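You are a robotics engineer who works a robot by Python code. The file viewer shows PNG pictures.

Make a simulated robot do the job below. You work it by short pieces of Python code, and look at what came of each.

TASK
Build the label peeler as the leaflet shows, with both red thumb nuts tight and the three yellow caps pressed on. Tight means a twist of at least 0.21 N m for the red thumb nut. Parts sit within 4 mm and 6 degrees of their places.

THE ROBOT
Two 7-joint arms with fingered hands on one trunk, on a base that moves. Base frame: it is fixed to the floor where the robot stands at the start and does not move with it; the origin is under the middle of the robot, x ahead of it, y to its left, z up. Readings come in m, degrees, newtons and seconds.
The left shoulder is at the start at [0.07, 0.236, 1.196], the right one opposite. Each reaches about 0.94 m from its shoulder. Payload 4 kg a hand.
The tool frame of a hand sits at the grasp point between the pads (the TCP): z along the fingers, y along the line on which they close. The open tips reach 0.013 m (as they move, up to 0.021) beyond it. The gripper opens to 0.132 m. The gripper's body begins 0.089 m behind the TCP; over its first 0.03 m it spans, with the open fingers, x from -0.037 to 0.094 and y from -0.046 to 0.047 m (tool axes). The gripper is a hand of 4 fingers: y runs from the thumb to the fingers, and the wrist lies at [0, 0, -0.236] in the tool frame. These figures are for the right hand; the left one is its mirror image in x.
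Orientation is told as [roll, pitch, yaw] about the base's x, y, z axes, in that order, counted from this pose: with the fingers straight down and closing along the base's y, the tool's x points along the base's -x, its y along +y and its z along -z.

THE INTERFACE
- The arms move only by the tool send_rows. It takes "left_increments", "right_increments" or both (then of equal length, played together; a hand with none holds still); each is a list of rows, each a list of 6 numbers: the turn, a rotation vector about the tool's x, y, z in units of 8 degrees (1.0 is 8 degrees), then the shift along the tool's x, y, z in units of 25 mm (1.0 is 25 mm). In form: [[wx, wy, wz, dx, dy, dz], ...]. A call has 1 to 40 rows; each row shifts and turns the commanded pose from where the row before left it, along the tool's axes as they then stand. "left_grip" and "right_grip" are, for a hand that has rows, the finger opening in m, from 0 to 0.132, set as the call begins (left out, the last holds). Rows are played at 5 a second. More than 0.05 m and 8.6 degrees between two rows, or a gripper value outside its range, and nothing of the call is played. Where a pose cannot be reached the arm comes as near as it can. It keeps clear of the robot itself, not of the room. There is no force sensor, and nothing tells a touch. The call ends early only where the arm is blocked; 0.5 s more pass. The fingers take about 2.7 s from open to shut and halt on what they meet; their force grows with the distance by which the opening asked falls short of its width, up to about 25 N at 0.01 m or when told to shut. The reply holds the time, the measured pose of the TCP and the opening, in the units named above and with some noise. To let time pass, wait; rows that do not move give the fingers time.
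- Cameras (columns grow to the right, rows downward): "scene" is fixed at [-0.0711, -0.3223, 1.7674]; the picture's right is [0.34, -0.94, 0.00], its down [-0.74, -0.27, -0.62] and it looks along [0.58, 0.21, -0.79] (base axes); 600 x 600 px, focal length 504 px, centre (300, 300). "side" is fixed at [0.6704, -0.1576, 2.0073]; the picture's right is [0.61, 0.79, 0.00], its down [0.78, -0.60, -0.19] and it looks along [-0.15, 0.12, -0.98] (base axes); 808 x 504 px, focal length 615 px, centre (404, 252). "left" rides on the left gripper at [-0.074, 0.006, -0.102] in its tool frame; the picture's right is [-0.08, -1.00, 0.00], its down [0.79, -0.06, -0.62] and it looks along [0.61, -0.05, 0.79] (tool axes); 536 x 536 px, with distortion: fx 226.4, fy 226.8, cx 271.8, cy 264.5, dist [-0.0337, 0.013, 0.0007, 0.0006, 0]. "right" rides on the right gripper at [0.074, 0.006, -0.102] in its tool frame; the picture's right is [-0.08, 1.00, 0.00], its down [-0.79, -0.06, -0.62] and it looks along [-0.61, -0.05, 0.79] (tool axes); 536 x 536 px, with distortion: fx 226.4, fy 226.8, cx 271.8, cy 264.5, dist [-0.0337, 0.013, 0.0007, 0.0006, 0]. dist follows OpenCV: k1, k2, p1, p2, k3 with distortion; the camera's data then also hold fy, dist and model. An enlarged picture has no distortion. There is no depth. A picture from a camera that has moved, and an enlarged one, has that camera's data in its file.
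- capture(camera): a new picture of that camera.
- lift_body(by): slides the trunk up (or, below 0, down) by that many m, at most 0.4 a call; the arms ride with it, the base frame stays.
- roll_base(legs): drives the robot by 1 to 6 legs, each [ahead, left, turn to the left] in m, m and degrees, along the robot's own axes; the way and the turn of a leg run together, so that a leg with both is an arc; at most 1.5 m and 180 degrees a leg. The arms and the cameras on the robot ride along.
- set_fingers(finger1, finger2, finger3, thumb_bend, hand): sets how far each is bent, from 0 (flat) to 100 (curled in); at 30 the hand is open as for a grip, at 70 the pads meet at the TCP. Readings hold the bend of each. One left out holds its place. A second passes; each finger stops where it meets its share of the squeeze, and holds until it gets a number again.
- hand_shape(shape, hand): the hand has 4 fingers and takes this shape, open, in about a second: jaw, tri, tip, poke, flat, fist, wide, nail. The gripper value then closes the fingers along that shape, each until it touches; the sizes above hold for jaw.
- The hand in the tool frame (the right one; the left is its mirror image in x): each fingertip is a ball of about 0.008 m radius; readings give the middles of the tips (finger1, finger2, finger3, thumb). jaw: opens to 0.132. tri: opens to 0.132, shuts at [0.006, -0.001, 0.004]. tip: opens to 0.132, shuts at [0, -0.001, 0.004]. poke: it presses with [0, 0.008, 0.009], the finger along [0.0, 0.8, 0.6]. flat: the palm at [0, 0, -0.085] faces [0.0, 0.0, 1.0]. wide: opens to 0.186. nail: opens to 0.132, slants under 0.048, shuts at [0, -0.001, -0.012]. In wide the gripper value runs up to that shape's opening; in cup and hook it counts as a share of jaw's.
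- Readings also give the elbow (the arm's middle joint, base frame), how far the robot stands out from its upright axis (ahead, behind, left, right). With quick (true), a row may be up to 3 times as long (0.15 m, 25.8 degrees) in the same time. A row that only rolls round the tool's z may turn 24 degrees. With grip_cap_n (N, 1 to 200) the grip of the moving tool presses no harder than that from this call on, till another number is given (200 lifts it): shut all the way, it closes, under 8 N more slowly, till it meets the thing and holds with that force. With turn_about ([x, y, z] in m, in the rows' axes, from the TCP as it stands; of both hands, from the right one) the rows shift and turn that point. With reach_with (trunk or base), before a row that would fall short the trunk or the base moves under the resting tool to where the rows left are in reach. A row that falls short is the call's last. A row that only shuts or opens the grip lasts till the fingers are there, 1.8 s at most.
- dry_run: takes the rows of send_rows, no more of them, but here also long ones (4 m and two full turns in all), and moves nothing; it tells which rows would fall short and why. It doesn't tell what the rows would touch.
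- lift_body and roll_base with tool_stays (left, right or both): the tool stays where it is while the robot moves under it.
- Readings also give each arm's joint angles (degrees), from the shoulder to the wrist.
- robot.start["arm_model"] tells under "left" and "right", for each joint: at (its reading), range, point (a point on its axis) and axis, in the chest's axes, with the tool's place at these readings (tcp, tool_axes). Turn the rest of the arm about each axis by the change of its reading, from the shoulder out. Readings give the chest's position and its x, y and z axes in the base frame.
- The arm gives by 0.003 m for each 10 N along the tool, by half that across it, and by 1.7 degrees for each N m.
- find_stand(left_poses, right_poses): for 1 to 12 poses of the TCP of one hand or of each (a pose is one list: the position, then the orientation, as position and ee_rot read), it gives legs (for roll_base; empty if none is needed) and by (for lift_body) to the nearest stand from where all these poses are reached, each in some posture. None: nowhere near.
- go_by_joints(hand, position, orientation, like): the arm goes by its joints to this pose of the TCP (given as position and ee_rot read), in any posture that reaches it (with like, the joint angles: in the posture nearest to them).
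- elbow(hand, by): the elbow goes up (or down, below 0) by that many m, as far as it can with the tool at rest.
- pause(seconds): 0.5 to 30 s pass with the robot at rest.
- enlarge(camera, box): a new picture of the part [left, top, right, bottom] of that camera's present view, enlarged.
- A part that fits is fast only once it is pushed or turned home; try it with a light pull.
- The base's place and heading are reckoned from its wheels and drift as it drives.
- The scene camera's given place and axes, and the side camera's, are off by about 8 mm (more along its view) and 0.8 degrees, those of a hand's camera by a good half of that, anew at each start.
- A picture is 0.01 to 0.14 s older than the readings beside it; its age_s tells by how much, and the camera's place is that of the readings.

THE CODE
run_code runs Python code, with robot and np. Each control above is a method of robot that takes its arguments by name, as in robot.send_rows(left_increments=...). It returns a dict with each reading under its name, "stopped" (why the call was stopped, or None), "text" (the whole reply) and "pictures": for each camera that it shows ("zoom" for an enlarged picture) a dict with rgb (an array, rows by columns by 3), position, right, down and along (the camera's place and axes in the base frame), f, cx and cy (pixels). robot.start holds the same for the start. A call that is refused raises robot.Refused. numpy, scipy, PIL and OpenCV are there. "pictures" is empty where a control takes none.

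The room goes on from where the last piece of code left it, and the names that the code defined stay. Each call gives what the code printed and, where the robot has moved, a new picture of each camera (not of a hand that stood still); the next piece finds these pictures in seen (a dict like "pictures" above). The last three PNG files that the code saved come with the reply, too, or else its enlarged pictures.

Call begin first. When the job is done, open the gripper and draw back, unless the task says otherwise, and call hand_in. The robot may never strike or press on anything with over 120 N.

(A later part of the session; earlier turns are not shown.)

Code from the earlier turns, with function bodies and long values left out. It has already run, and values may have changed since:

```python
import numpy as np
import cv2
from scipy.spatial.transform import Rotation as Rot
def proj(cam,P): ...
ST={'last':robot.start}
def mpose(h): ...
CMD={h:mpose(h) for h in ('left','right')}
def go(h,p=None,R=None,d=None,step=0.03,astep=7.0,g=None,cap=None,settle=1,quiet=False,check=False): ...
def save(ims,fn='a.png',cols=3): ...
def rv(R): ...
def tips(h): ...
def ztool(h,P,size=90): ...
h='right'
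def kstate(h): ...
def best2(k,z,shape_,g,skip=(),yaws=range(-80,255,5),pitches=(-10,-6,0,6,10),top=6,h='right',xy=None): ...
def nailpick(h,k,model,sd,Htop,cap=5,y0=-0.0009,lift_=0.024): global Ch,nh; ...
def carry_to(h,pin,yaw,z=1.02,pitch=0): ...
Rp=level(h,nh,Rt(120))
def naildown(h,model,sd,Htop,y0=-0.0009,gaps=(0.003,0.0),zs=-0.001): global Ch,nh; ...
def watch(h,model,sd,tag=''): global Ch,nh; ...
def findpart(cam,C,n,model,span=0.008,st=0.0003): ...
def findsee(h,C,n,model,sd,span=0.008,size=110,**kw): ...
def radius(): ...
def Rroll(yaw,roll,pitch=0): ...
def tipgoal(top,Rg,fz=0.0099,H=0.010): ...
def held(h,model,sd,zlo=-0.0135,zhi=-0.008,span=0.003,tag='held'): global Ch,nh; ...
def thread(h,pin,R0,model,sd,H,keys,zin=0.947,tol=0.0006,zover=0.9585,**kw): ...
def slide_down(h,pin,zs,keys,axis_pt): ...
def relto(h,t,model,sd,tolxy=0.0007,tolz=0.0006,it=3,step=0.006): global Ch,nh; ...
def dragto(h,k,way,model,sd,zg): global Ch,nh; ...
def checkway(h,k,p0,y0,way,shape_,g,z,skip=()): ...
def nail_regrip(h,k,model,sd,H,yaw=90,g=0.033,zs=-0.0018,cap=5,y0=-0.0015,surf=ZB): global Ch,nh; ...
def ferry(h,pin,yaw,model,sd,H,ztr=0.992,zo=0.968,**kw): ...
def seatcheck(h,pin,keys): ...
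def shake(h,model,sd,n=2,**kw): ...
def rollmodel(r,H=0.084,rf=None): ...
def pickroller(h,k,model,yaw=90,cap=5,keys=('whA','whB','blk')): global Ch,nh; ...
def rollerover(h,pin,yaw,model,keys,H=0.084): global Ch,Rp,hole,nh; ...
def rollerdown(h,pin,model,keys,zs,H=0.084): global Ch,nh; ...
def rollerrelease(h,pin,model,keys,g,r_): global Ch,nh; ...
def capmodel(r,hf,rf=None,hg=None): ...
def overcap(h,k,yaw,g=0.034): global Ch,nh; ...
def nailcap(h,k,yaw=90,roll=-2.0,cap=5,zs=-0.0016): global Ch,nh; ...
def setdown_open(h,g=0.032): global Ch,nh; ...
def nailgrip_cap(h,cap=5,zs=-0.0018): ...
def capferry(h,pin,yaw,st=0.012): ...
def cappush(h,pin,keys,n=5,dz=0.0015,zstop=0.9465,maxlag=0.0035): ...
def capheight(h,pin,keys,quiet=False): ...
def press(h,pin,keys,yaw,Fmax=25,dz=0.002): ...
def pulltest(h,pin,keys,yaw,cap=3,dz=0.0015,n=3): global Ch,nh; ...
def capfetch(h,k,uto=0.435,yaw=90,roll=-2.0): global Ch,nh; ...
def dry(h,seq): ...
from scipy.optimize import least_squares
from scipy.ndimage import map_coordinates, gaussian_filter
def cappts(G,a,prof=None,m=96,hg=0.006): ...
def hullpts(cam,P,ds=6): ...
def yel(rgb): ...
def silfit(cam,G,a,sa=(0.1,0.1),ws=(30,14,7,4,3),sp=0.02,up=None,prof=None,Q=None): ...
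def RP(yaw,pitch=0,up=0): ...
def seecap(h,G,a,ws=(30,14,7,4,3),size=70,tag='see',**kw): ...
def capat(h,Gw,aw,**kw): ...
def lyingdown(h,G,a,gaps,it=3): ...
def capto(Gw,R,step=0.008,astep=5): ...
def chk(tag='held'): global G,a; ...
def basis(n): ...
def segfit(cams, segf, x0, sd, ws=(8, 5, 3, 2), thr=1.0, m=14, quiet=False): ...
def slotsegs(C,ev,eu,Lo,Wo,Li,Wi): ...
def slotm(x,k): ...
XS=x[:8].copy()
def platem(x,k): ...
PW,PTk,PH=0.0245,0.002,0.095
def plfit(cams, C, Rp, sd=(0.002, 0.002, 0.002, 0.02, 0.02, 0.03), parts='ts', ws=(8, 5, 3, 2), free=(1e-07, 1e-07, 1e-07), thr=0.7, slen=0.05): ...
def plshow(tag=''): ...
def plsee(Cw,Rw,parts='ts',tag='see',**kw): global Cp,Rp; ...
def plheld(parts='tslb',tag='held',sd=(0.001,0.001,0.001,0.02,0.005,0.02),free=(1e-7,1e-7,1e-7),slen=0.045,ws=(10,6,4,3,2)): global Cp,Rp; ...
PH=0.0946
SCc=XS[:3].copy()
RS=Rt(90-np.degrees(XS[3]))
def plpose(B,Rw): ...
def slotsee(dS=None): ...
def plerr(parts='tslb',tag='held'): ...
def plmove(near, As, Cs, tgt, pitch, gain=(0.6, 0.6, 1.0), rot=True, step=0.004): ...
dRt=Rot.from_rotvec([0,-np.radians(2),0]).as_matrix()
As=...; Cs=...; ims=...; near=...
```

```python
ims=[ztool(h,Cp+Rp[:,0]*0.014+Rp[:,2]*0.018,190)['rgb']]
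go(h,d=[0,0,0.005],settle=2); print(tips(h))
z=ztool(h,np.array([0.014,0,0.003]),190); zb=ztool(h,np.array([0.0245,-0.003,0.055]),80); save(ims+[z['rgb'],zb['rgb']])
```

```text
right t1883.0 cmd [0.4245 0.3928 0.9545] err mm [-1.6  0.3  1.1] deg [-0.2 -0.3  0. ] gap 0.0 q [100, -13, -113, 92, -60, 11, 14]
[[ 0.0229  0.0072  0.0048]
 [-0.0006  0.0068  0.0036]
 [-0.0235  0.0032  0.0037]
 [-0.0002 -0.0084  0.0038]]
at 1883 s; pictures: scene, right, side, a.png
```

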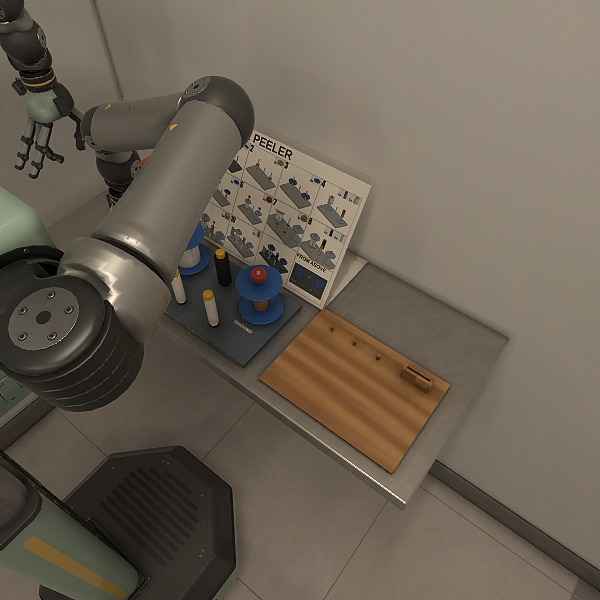

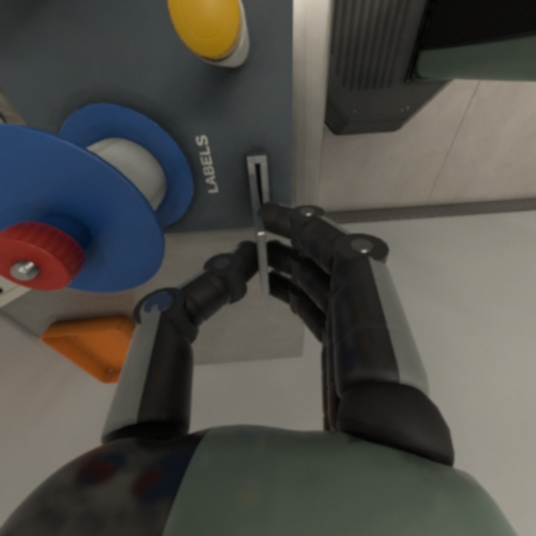

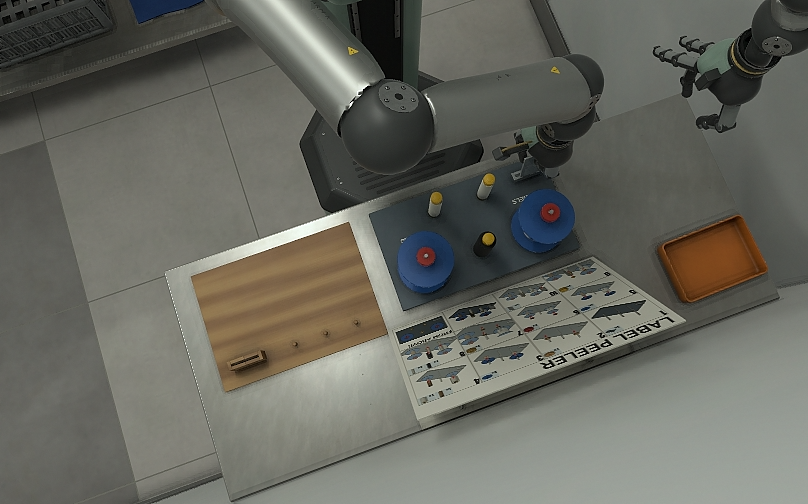

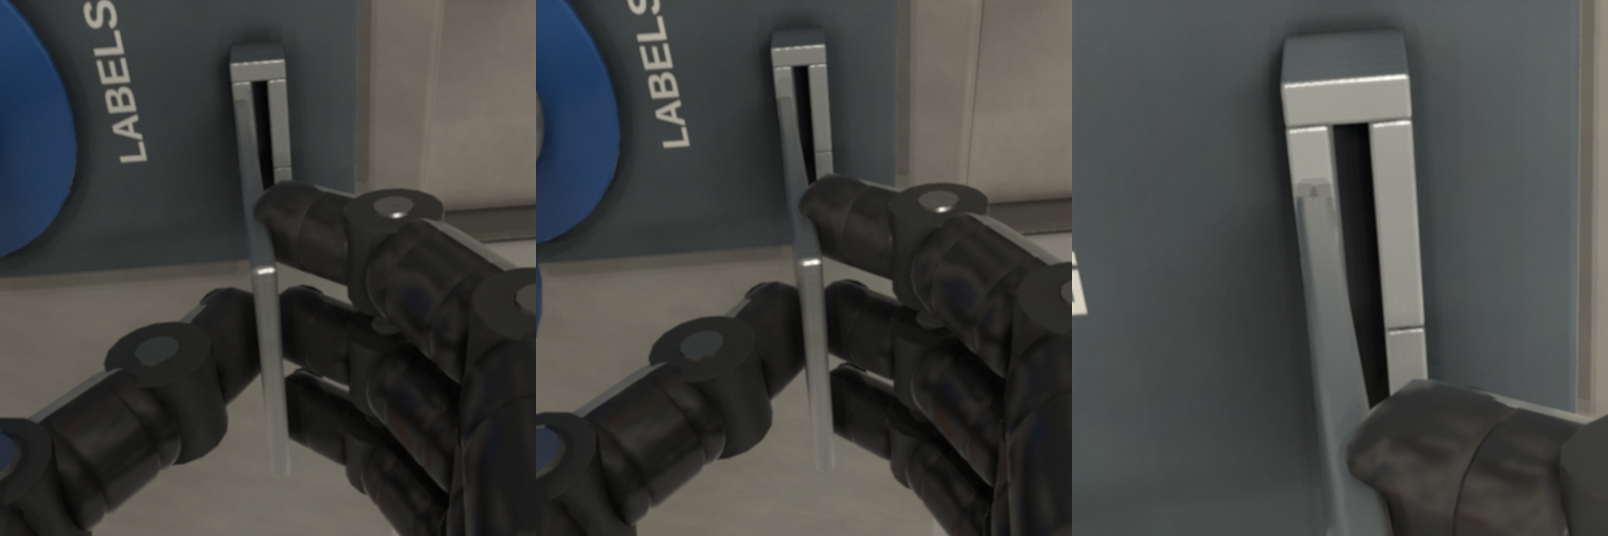

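```python
def plcoarse(zb,span=0.007,g0=None):
    global Rp
    gI=cv2.GaussianBlur(zb['rgb'].astype(np.float32).mean(2),(0,0),0.8); piv=Cp+Rp[:,2]*0.020
    A,B=np.meshgrid(np.linspace(-0.85,0.85,9)*PTk,np.linspace(0.001,0.022,12)); A=A.ravel(); B=B.ravel()
    A2,B2=np.meshgrid(np.linspace(-0.8,0.8,7)*PTk,-np.array([0.0012,0.002,0.003])); A2=A2.ravel(); B2=B2.ravel(); best=[]
    smp=lambda P:(lambda q: map_coordinates(gI,[q[:,1],q[:,0]],order=1,mode='nearest'))(proj(zb,P))
    for dy in np.arange(-span,span+1e-9,0.0001):
        for dx in np.arange(-0.003,0.00301,0.0002):
            R=Rot.from_rotvec([-dy/0.075,dx/0.075,0]).as_matrix()@Rp; N=piv+R[:,2]*(PH-0.02)+R[:,0]*PW
            i_=smp(N+np.outer(A,R[:,1])-np.outer(B,R[:,2])); o_=smp(N+np.outer(A2,R[:,1])-np.outer(B2,R[:,2])); m_=np.median(i_)
            best.append((np.minimum(abs(i_-m_),25).mean()+max(0,abs(m_-105)-22)-0.3*np.minimum(abs(o_-m_),25).mean(),dy,dx,m_,R))
    best.sort(key=lambda b:b[0]); c,dy,dx,m_,R=best[0]; print('  coarse dy %.1f dx %.1f grey %.0f cost %.1f'%(dy*1e3,dx*1e3,m_,c)); return piv-R[:,2]*0.02,R
Cp=np.array([0.0006,0.0015,-0.0156]); Rp=Rot.from_rotvec(np.radians([6,-0.5,3.5])).as_matrix()
Cp,Rp=plcoarse(zb)
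_plheld=plheld
def plheld(parts='tslb',tag='held'):
    global Cp,Rp
    zb=ztool(h,Cp+Rp[:,0]*PW+Rp[:,2]*0.07,80); Cp,Rp=plcoarse(zb,0.005)
    return _plheld(parts=parts,tag=tag,ws=(4,3,3,2),sd=(0.001,0.001,0.001,0.01,0.005,0.02))
near,far,As,Cs=plerr(); near,far,As,Cs=plerr(); save(ST['pims'])
```

```text
coarse dy 0.3 dx 2.4 grey 122 cost -1.9
  coarse dy 0.0 dx 0.0 grey 126 cost -1.8
  held t1883.0 top [ -0.64   1.8  -15.1 ] rot(tool) [5.98 1.55 3.15] bottom [ 2.18 -7.98 78.95] | world top [0.422  0.3927 0.9708] (93, 0.4, 0.68) gap 0.0
    near corner: to end wall 4.93 side -3.99 depth -5.02 | far corner: to end wall -3.00 side -4.92 depth -6.86 | rot [ 2.74 -2.12  1.15] slot-mpose [ 1.   1.4 -0.1 -0.1] (56, 0.48, 0.55) lag [-1.6  0.3  1.1]
  coarse dy -0.1 dx 0.2 grey 117 cost -2.1
  held t1883.0 top [ -0.9    1.76 -14.73] rot(tool) [5.94 1.66 3.07] bottom [ 2.1  -7.95 79.32] | world top [0.422  0.393  0.9704] (99, 0.33, 0.75) gap 0.0
    near corner: to end wall 5.03 side -3.97 depth -4.71 | far corner: to end wall -3.10 side -4.84 depth -6.44 | rot [ 2.71 -2.    1.06] slot-mpose [ 1.   1.4 -0.1 -0.1] (56, 0.52, 0.55) lag [-1.6  0.3  1.1]
at 1883 s; pictures: a.png
```

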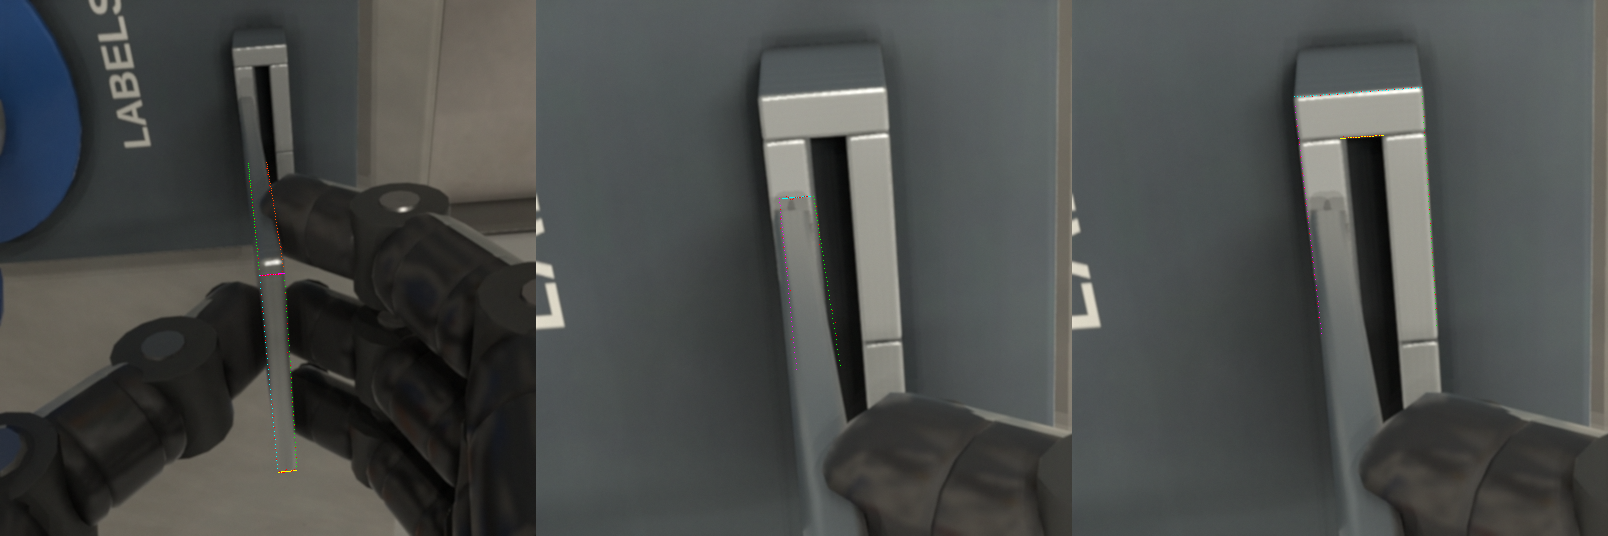

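```python
def gridim(cam,lo=30,hi=200):
    im=np.clip((cam['rgb'].astype(float)-lo)/(hi-lo)*255,0,255).astype(np.uint8).copy()
    for t in range(0,536,50):
        im[t,:8]=(255,255,0); im[:8,t]=(255,255,0)
        cv2.putText(im,str(t),(t+2,18),cv2.FONT_HERSHEY_PLAIN,0.8,(255,255,0),1); cv2.putText(im,str(t),(10,t+4),cv2.FONT_HERSHEY_PLAIN,0.8,(255,255,0),1)
    return im
def corners():
    ex,ey,ez=Rp.T; Z=[ztool(h,P,45) for P in (Cp+ex*PW,Cp-ex*PW,Cp+ex*PW+ez*PH)]; ST['Z']=Z; return Z
Z=corners(); save([gridim(z,40,170) for z in Z])
```

```text
at 1883 s; pictures: a.png
```

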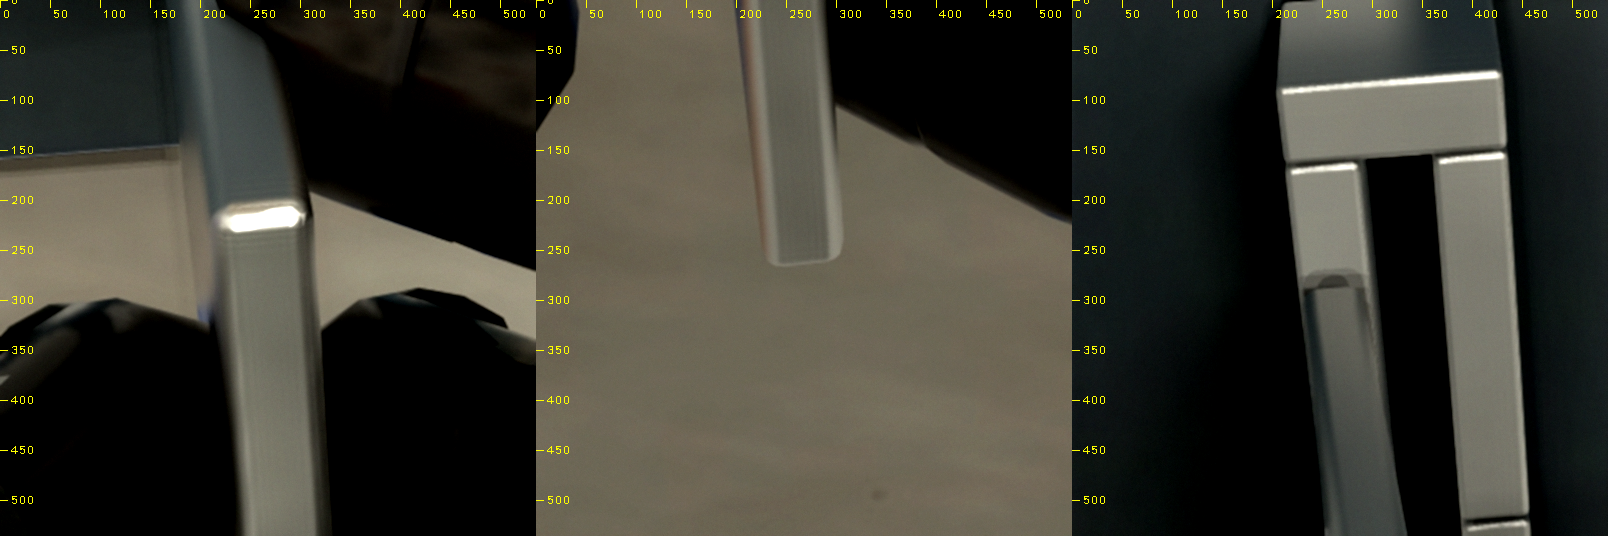

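```python
PW,PH=0.025,0.095
def plsolve(px):
    global Cp,Rp
    Z=ST['Z']
    def res(x):
        ex,ey,ez=(Rot.from_rotvec(x[3:]).as_matrix()@Rp).T; c=Cp+x[:3]
        return np.r_[np.concatenate([proj(z,P)-np.array(q) for z,P,q in zip(Z,(c+ex*PW,c-ex*PW,c+ex*PW+ez*PH),px)])/2,x[:3]/0.002,x[3:]/0.05]
    s=least_squares(res,np.zeros(6),x_scale=[1e-3]*3+[1e-2]*3); Cp=Cp+s.x[:3]; Rp=Rot.from_rotvec(s.x[3:]).as_matrix()@Rp
    print('  top',np.round(Cp*1e3,2),'rot',np.round(rv(Rp),2),'res',np.round(s.fun[:6]*2,1),'sd',np.round(np.sqrt(np.diag(np.linalg.inv(s.jac.T@s.jac)))*[1e3,1e3,1e3,57,57,57],2))
def plrel():
    ST['zb']=ztool(h,Cp+Rp[:,0]*PW+Rp[:,2]*0.07,80); Cs,As,x=slotsee(); q=ST['segq']
    B=Cp+Rp[:,2]*PH; near=As.T@(B+Rp[:,0]*PW-Cs); far=As.T@(B-Rp[:,0]*PW-Cs); rr=rv(As.T@Rp)
    print('    near corner: to end wall %.2f side %.2f depth %.2f | far corner: to end wall %.2f side %.2f depth %.2f | rot'%((XS[6]-near[0])*1e3,near[1]*1e3,near[2]*1e3,(XS[6]+far[0])*1e3,far[1]*1e3,far[2]*1e3),np.round(rr,2),'slot-mpose',np.round(x*1e3,1),q,'lag',np.round((mpose(h)[0]-CMD[h][0])*1e3,1))
    return near,far,As,Cs
plsolve([(261,218),(268,267),(264,285)]); near,far,As,Cs=plrel()
```

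```text
top [  0.14   1.75 -14.29] rot [ 6.4  -0.29  3.19] res [-0.   0.1  0.  -0.   0.  -0. ] sd [0.17 0.07 0.24 0.09 0.09 0.14]
    near corner: to end wall 6.81 side -4.69 depth -3.14 | far corner: to end wall -5.79 side -5.68 depth -6.61 | rot [ 3.13 -3.96  1.25] slot-mpose [ 1.   1.4 -0.1 -0. ] (55, 0.48, 0.5) lag [-1.6  0.3  1.1]
at 1883 s; pictures: 5799_zoom.png
```

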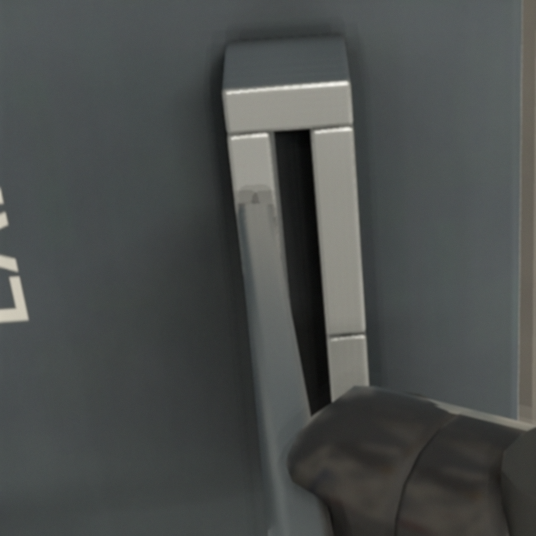

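```python
plmove(near,As,Cs,[XS[6]-0.0025,0,-0.003],3.5,gain=(0.9,0.95,1)); print(tips(h))
Z=corners(); save([gridim(z,30,170) for z in Z]); near,far,As,Cs=plrel()
```

```text
[[ 0.0229  0.0072  0.0048]
 [-0.0006  0.0068  0.0036]
 [-0.0235  0.0032  0.0037]
 [-0.0002 -0.0084  0.0038]]
    near corner: to end wall 3.45 side -0.63 depth -2.57 | far corner: to end wall -2.45 side -1.03 depth -5.92 | rot [ 0.31 -3.83  0.46] slot-mpose [-0.3  1.1 -0.1 -0.1] (56, 0.48, 0.5) lag [-1.   1.7  0.8]
at 1884 s; pictures: scene, right, side, a.png
```

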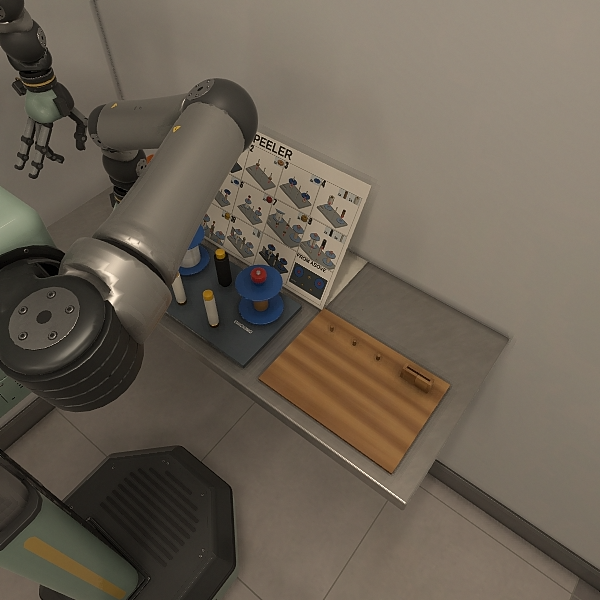

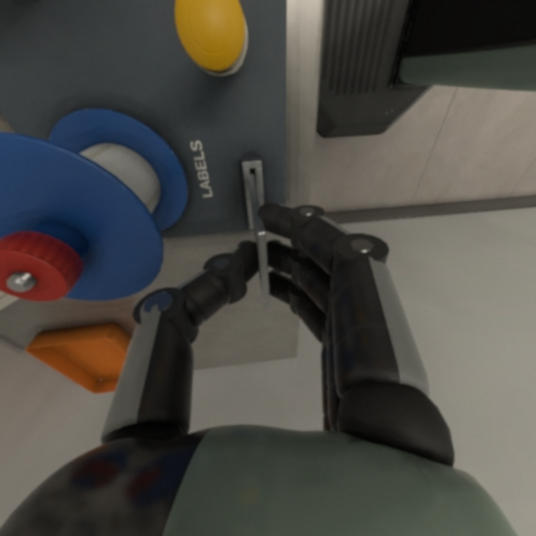

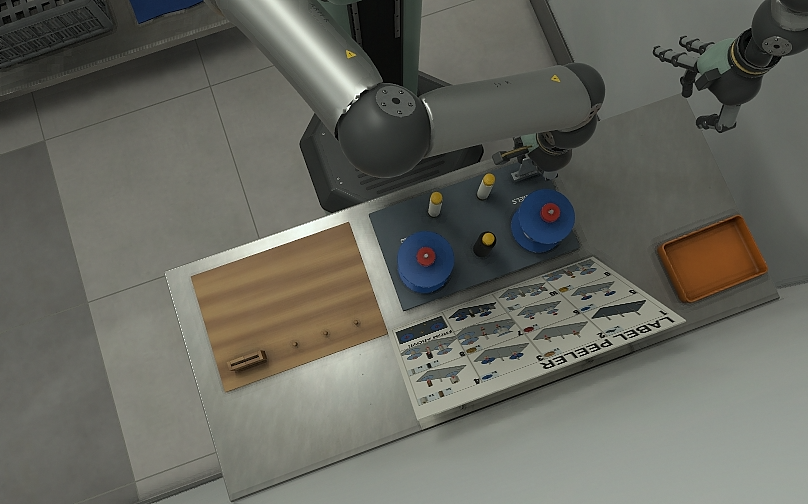

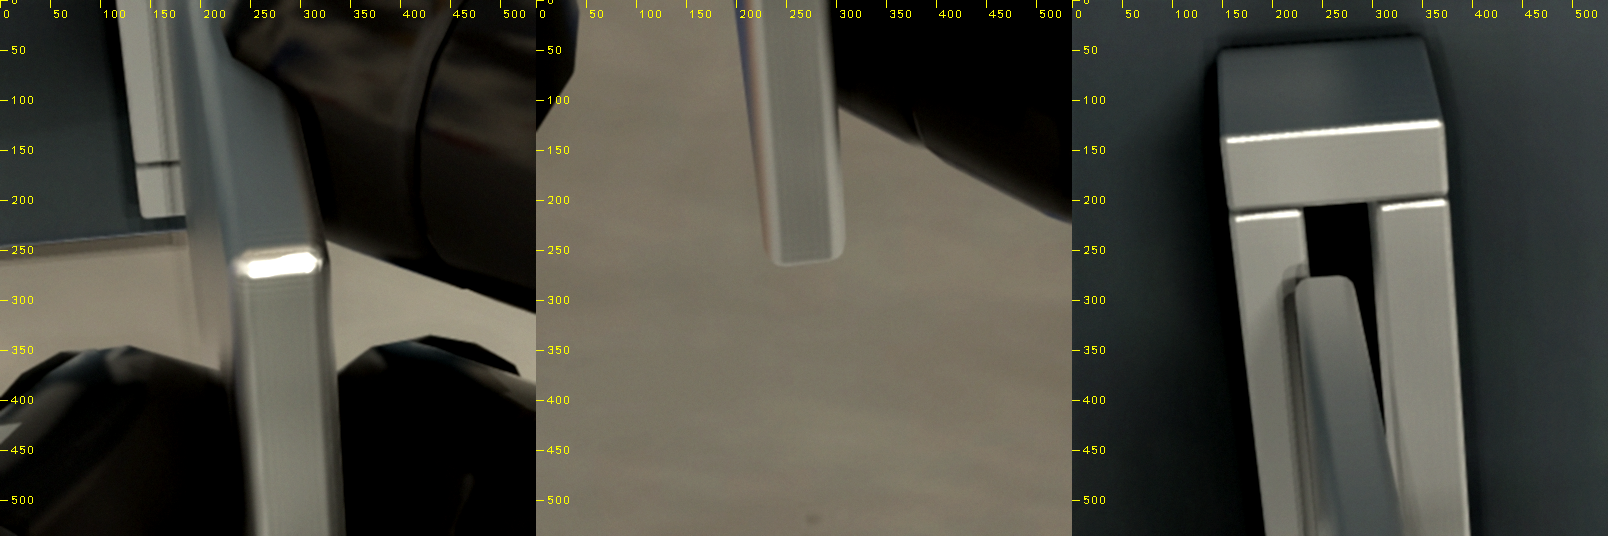

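```python
plsolve([(281,264),(269,267),(252,274)]); near,far,As,Cs=plrel()
plmove(near,As,Cs,[XS[6]-0.0025,0,-0.0018],3.5,gain=(0.5,0.8,1),rot=False); print(tips(h))
Z=corners(); save([gridim(z,30,170) for z in Z]); near,far,As,Cs=plrel()
```

```text
top [  0.15   1.93 -14.28] rot [ 7.08 -0.33  3.49] res [-0.  0.  0. -0.  0. -0.] sd [0.17 0.07 0.24 0.09 0.09 0.14]
    near corner: to end wall 3.50 side -1.44 depth -2.58 | far corner: to end wall -2.49 side -2.10 depth -5.96 | rot [ 0.97 -3.88  0.79] slot-mpose [-0.3  1.1 -0.1 -0.1] (56, 0.5, 0.5) lag [-1.   1.7  0.8]
[[ 0.0229  0.0072  0.0048]
 [-0.0006  0.0068  0.0036]
 [-0.0235  0.0032  0.0037]
 [-0.0002 -0.0084  0.0038]]
    near corner: to end wall 3.19 side -0.77 depth -2.20 | far corner: to end wall -2.19 side -1.35 depth -5.49 | rot [ 0.88 -3.77  0.69] slot-mpose [-0.6 -0.7 -0.1 -0.1] (55, 0.61, 0.69) lag [1.4 2.3 1.1]
at 1885 s; pictures: scene, side, a.png
```

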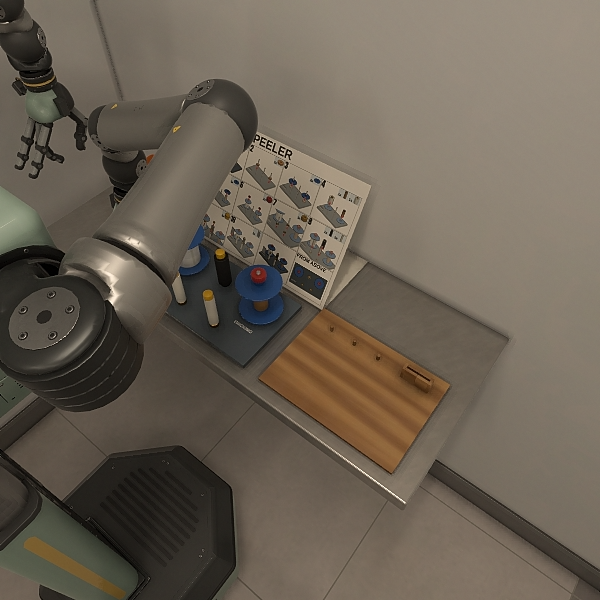

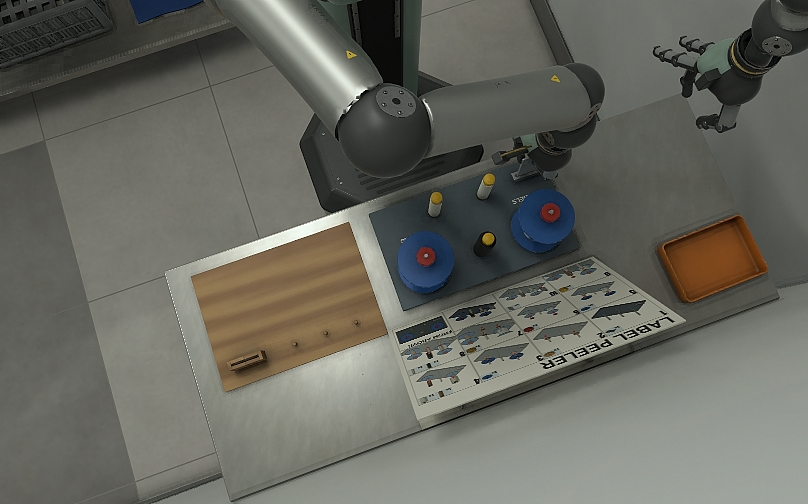

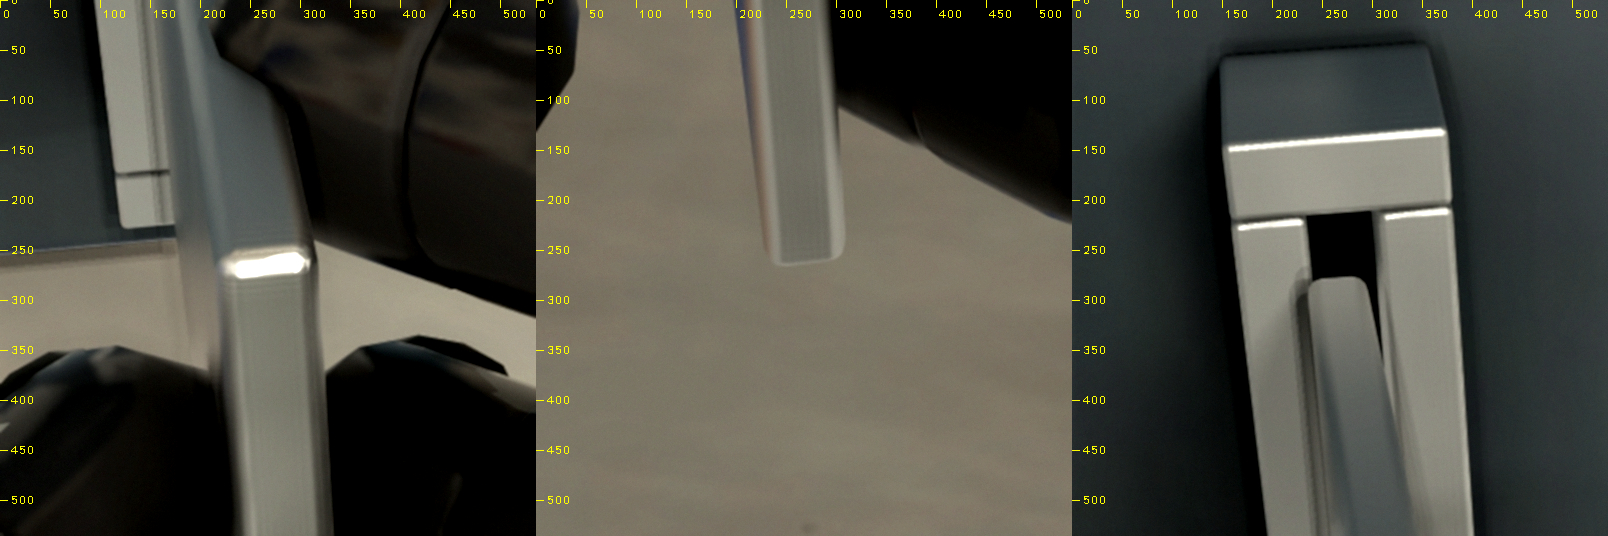

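```python
plsolve([(268,264),(269,267),(265,275)]); near,far,As,Cs=plrel()
plmove(near,As,Cs,[XS[6]-0.0025,0,-0.0016],3.5,gain=(0.5,0.7,0.8),rot=True); print(tips(h))
Z=corners(); save([gridim(z,30,170) for z in Z]); near,far,As,Cs=plrel()
```

```text
top [  0.14   1.9  -14.26] rot [ 7.   -0.36  3.44] res [ 0. -0. -0.  0. -0. -0.] sd [0.17 0.07 0.24 0.09 0.09 0.14]
    near corner: to end wall 3.25 side -0.70 depth -2.16 | far corner: to end wall -2.25 side -1.23 depth -5.48 | rot [ 0.8  -3.8   0.64] slot-mpose [-0.6 -0.7 -0.1 -0.2] (56, 0.66, 0.68) lag [1.4 2.3 1.1]
[[ 0.0229  0.0072  0.0048]
 [ 0.0004  0.0059  0.0038]
 [-0.0235  0.0032  0.0037]
 [-0.0002 -0.0084  0.0038]]
    near corner: to end wall 1.58 side 0.35 depth -1.86 | far corner: to end wall -0.61 side 0.61 depth -4.69 | rot [-0.1  -3.25 -0.29] slot-mpose [-0.2  0.4 -0.1 -0.1] (56, 0.64, 0.66) lag [-0.3  1.   1.2]
at 1885 s; pictures: scene, side, a.png
```

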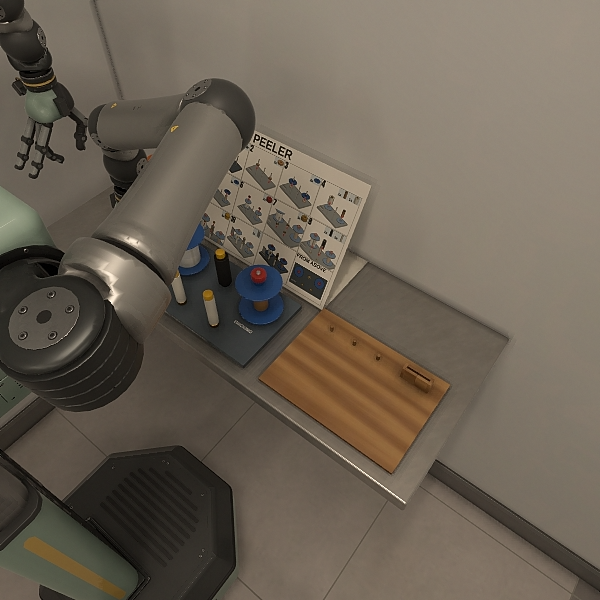

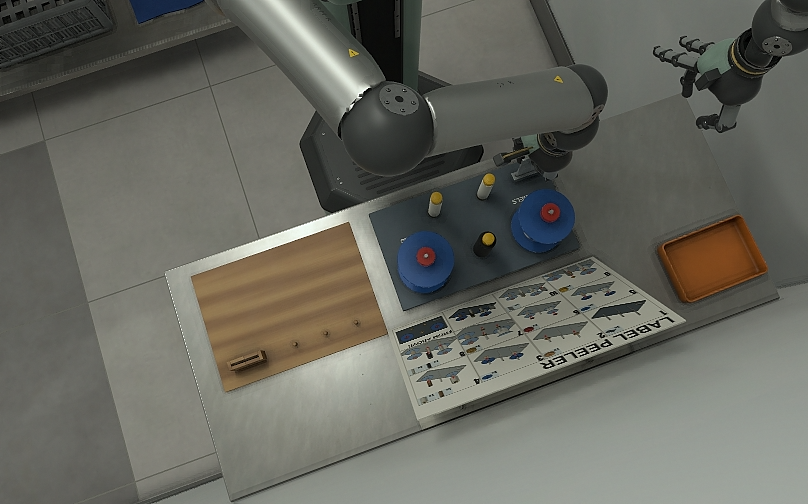

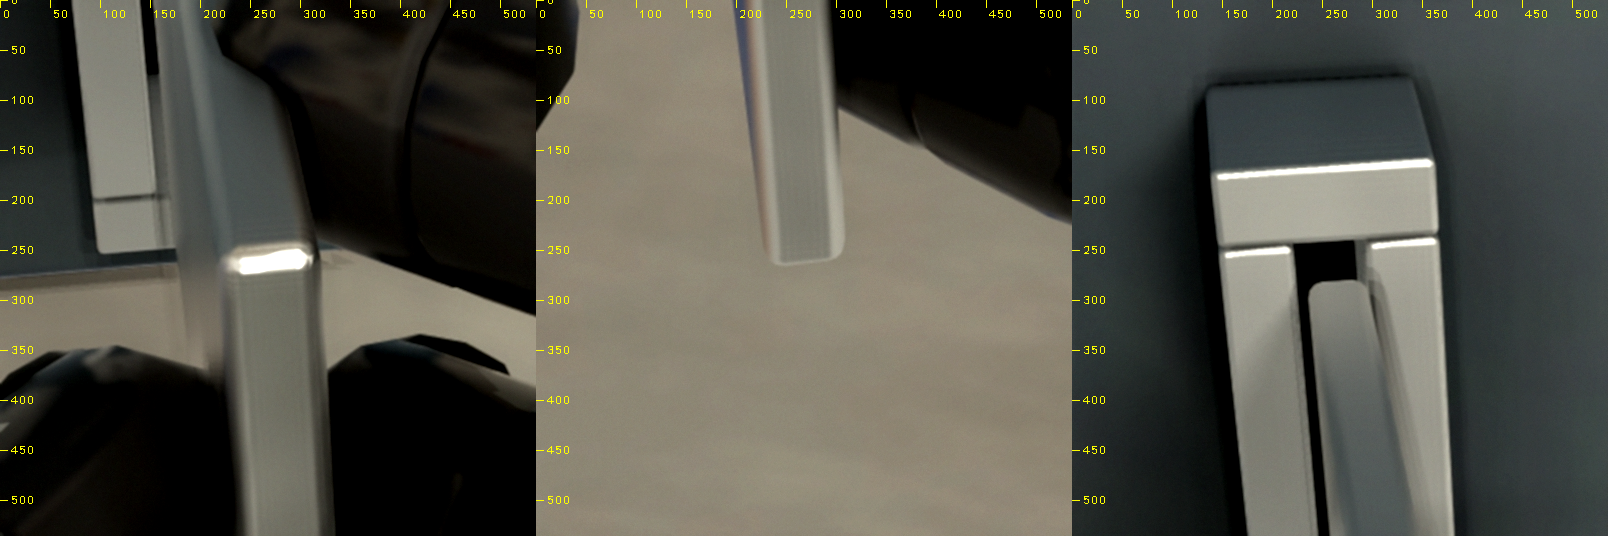

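```python
plsolve([(271,260),(269,266),(265,279)]); near,far,As,Cs=plrel()
plmove(near,As,Cs,[XS[6]-0.0022,0,0.0015],3.5,gain=(0.6,0.6,1),rot=False); print(tips(h))
Z=corners(); save([gridim(z,30,170) for z in Z]); near,far,As,Cs=plrel()
```

```text
top [  0.17   1.96 -14.13] rot [ 7.1  -0.58  3.58] res [-0.  0.  0.  0.  0. -0.] sd [0.17 0.07 0.24 0.09 0.09 0.14]
    near corner: to end wall 1.91 side 0.34 depth -1.66 | far corner: to end wall -0.93 side 0.46 depth -4.68 | rot [-0.01 -3.46 -0.14] slot-mpose [-0.2  0.4 -0.1 -0.1] (56, 0.63, 0.65) lag [-0.3  1.   1.2]
[[ 0.0227  0.005   0.005 ]
 [ 0.0001  0.005   0.0037]
 [-0.0236  0.0027  0.0048]
 [-0.0003 -0.0059  0.0022]]
    near corner: to end wall 2.48 side 0.20 depth 2.40 | far corner: to end wall -1.50 side 0.32 depth -0.62 | rot [-0.01 -3.46 -0.14] slot-mpose [ 1.1  0.5 -0.1 -0.1] (44, 0.55, 0.68) lag [-0.5  0.   0.3]
at 1886 s; pictures: scene, right, side, a.png
```

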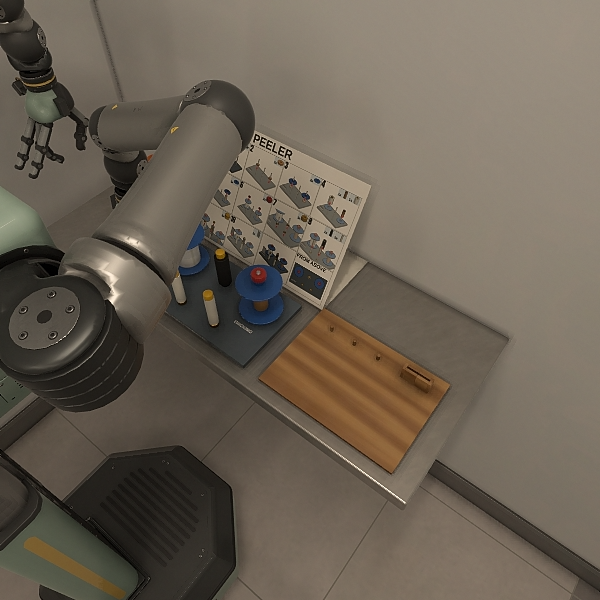

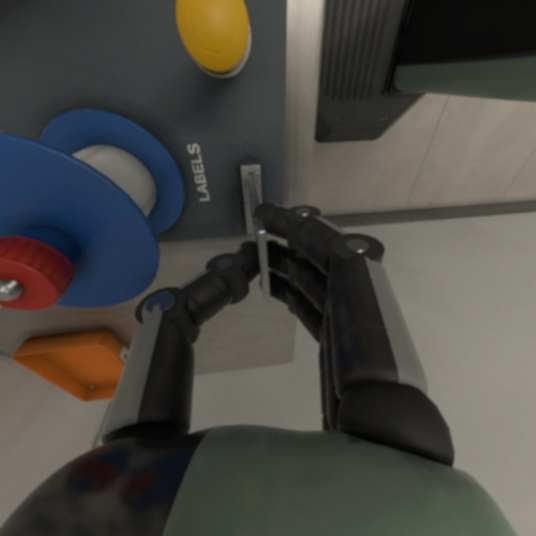

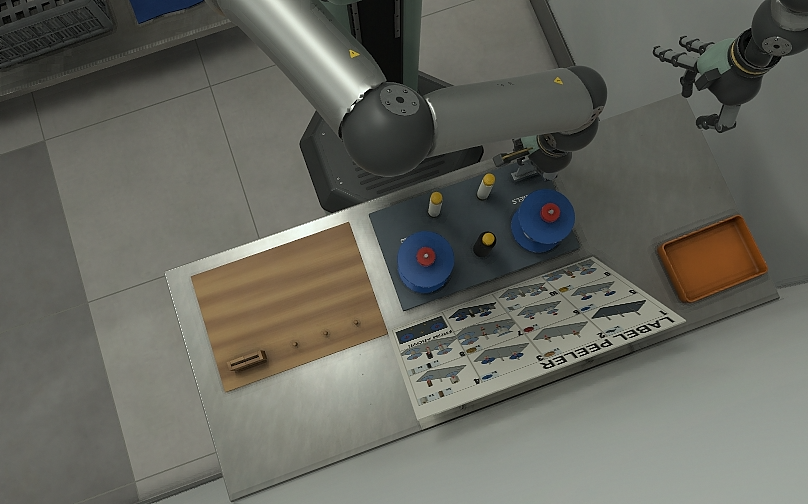

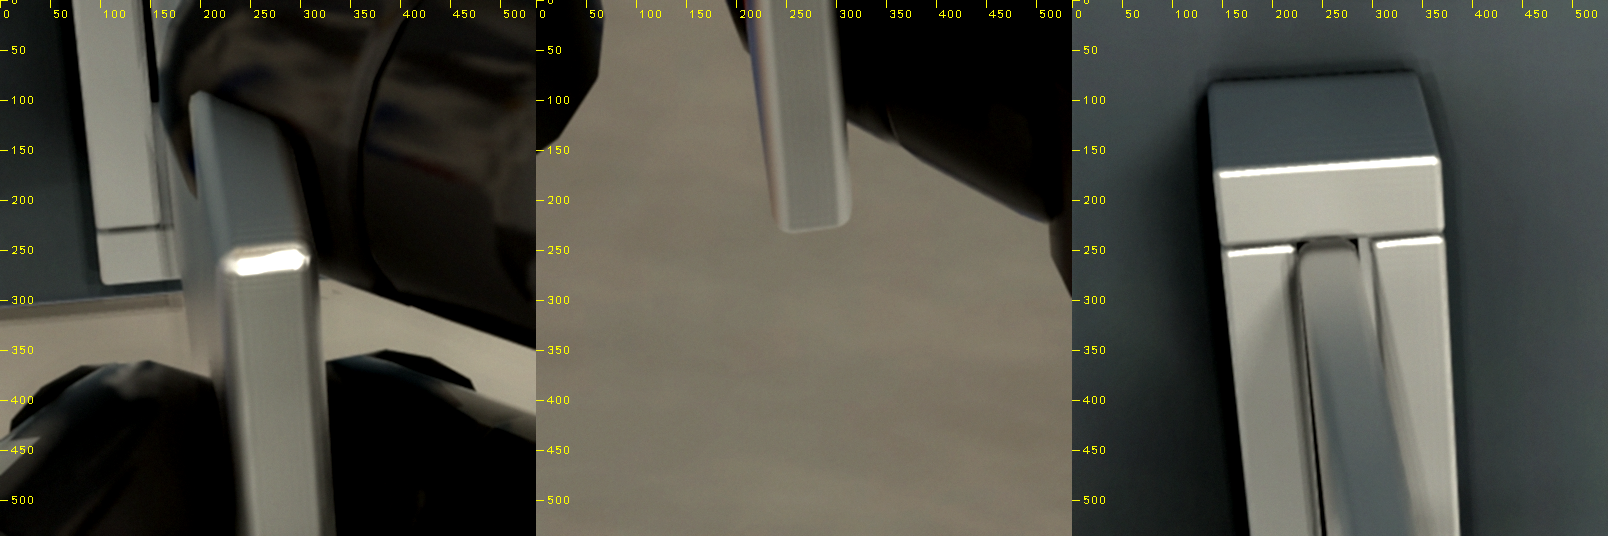

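```python
plsolve([(268,260),(277,234),(258,237)]); near,far,As,Cs=plrel()
z=ztool(h,np.array([0.014,0,0.003]),190); save([z['rgb'],gridim(ztool(h,Cs+As[:,0]*0.02,70),20,170)])
```

```text
top [  0.03   2.05 -12.45] rot [7.21 0.52 2.91] res [-0.  -0.1 -0.   0.2 -0.  -0.1] sd [0.17 0.07 0.24 0.09 0.09 0.14]
    near corner: to end wall 0.93 side -0.07 depth 3.67 | far corner: to end wall 0.01 side 0.70 depth 1.57 | rot [ 0.16 -2.41 -0.87] slot-mpose [ 1.1  0.5 -0.1 -0.1] (44, 0.54, 0.62) lag [-0.5  0.   0.3]
at 1886 s; pictures: a.png
```

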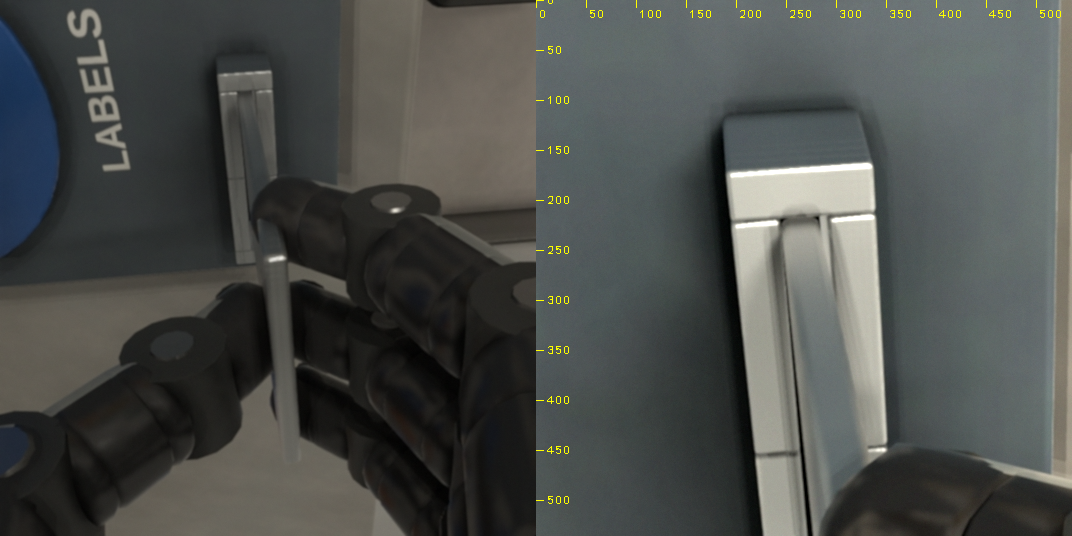

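```python
plmove(near,As,Cs,[XS[6]-0.0003,0,near[2]+0.004],1.0,gain=(1,0.5,1),rot=True); print(tips(h))
Z=corners(); save([gridim(z,30,170) for z in Z]); near,far,As,Cs=plrel()
```

```text
[[ 0.0227  0.005   0.005 ]
 [ 0.0001  0.005   0.0037]
 [-0.0236  0.0027  0.0048]
 [-0.0003 -0.0059  0.0022]]
    near corner: to end wall 0.25 side -0.28 depth 7.97 | far corner: to end wall 0.64 side -0.21 depth 6.94 | rot [-0.16 -1.19 -0.08] slot-mpose [ 1.2  0.9 -0.1 -0.1] (37, 0.36, 0.37) lag [-0.4 -0.4  0. ]
at 1887 s; pictures: scene, right, side, a.png
```

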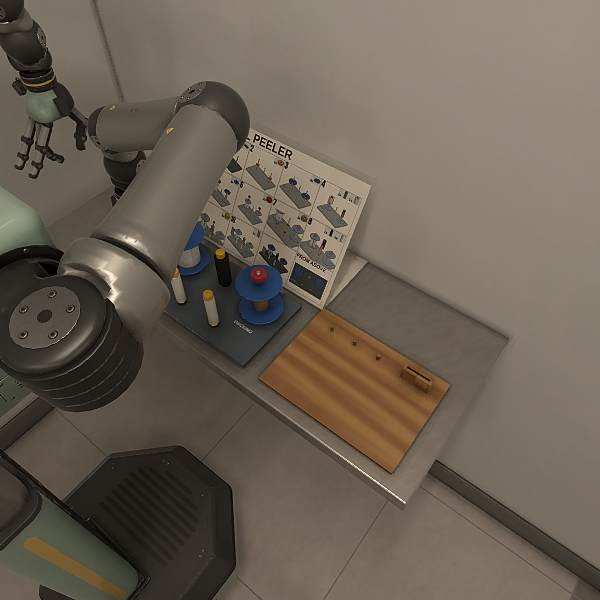

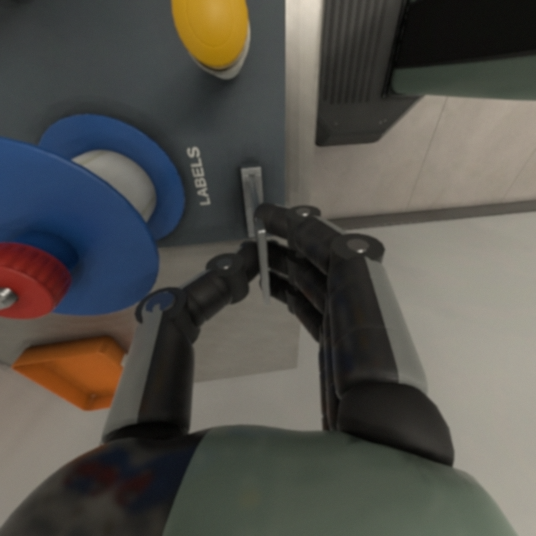

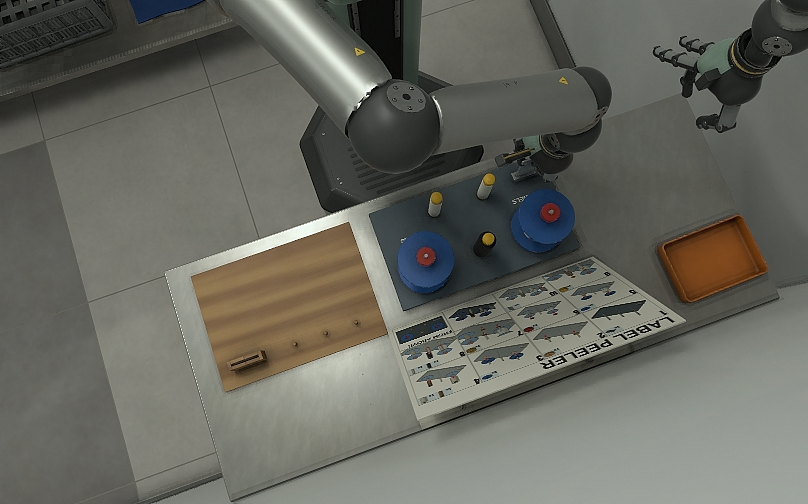

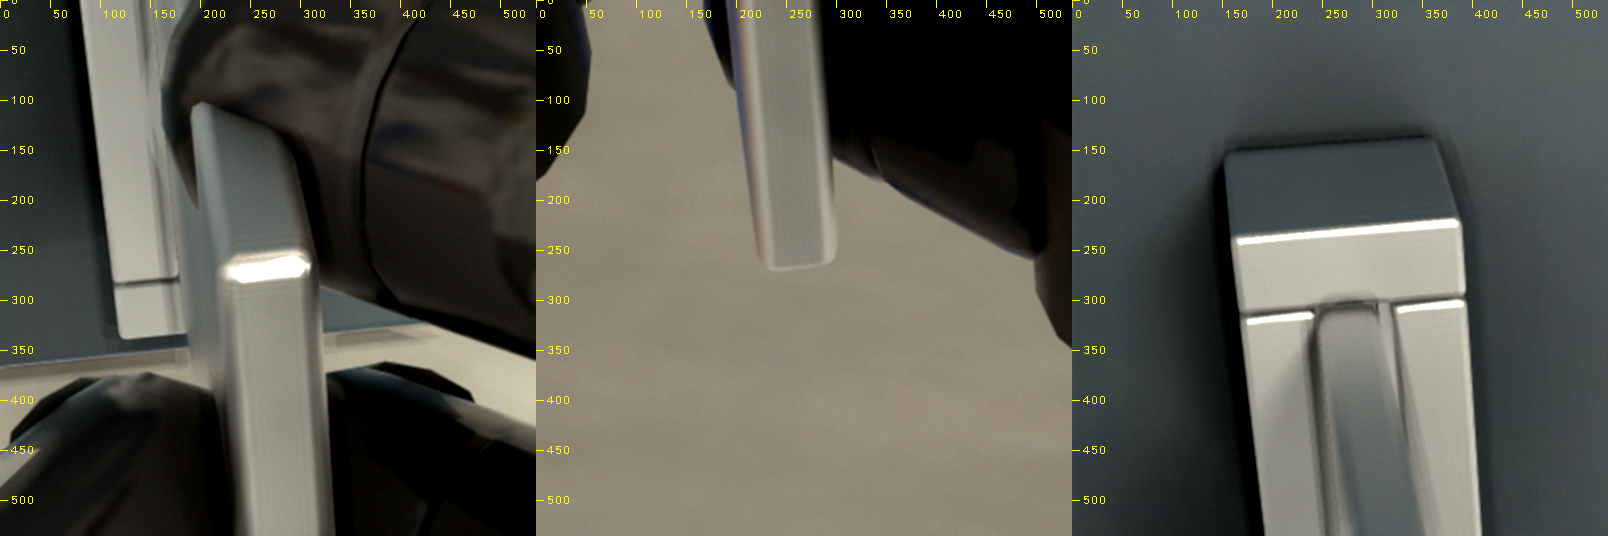

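```python
for dz in (0.005,0.005,0.002):
    plmove(near,As,Cs,[XS[6]-0.0004,0,near[2]+dz],0.2,gain=(0.5,0.5,1),rot=(dz>0.004)); near,far,As,Cs=plrel()
    if (mpose(h)[0]-CMD[h][0])[2]>0.003: break
print(tips(h)); Z=corners(); save([gridim(z,30,170) for z in Z])
```

```text
near corner: to end wall 0.45 side 0.22 depth 12.22 | far corner: to end wall 0.44 side 0.30 depth 12.23 | rot [-0.2   0.01 -0.08] slot-mpose [ 0.9  0.5 -0.1 -0.1] (37, 0.64, 0.61) lag [-0.1  0.3  0.7]
    near corner: to end wall -0.07 side -0.55 depth 15.70 | far corner: to end wall 0.96 side -0.82 depth 15.44 | rot [ 0.08 -0.3   0.32] slot-mpose [ 0.   1.1 -0.1 -0. ] (34, 0.29, 0.97) lag [-0.   0.5  2.2]
    near corner: to end wall -0.02 side 0.00 depth 18.66 | far corner: to end wall 0.91 side -0.28 depth 18.40 | rot [ 0.18 -0.3   0.32] slot-mpose [ 0.2 -0.4 -0.1 -0.1] (39, 0.57, 0.77) lag [1.1 0.1 1.3]
[[ 0.0231  0.0054  0.0051]
 [-0.0004  0.0045  0.0039]
 [-0.0232  0.0034  0.0036]
 [-0.0003 -0.0059  0.0022]]
at 1890 s; pictures: scene, right, side, a.png
```

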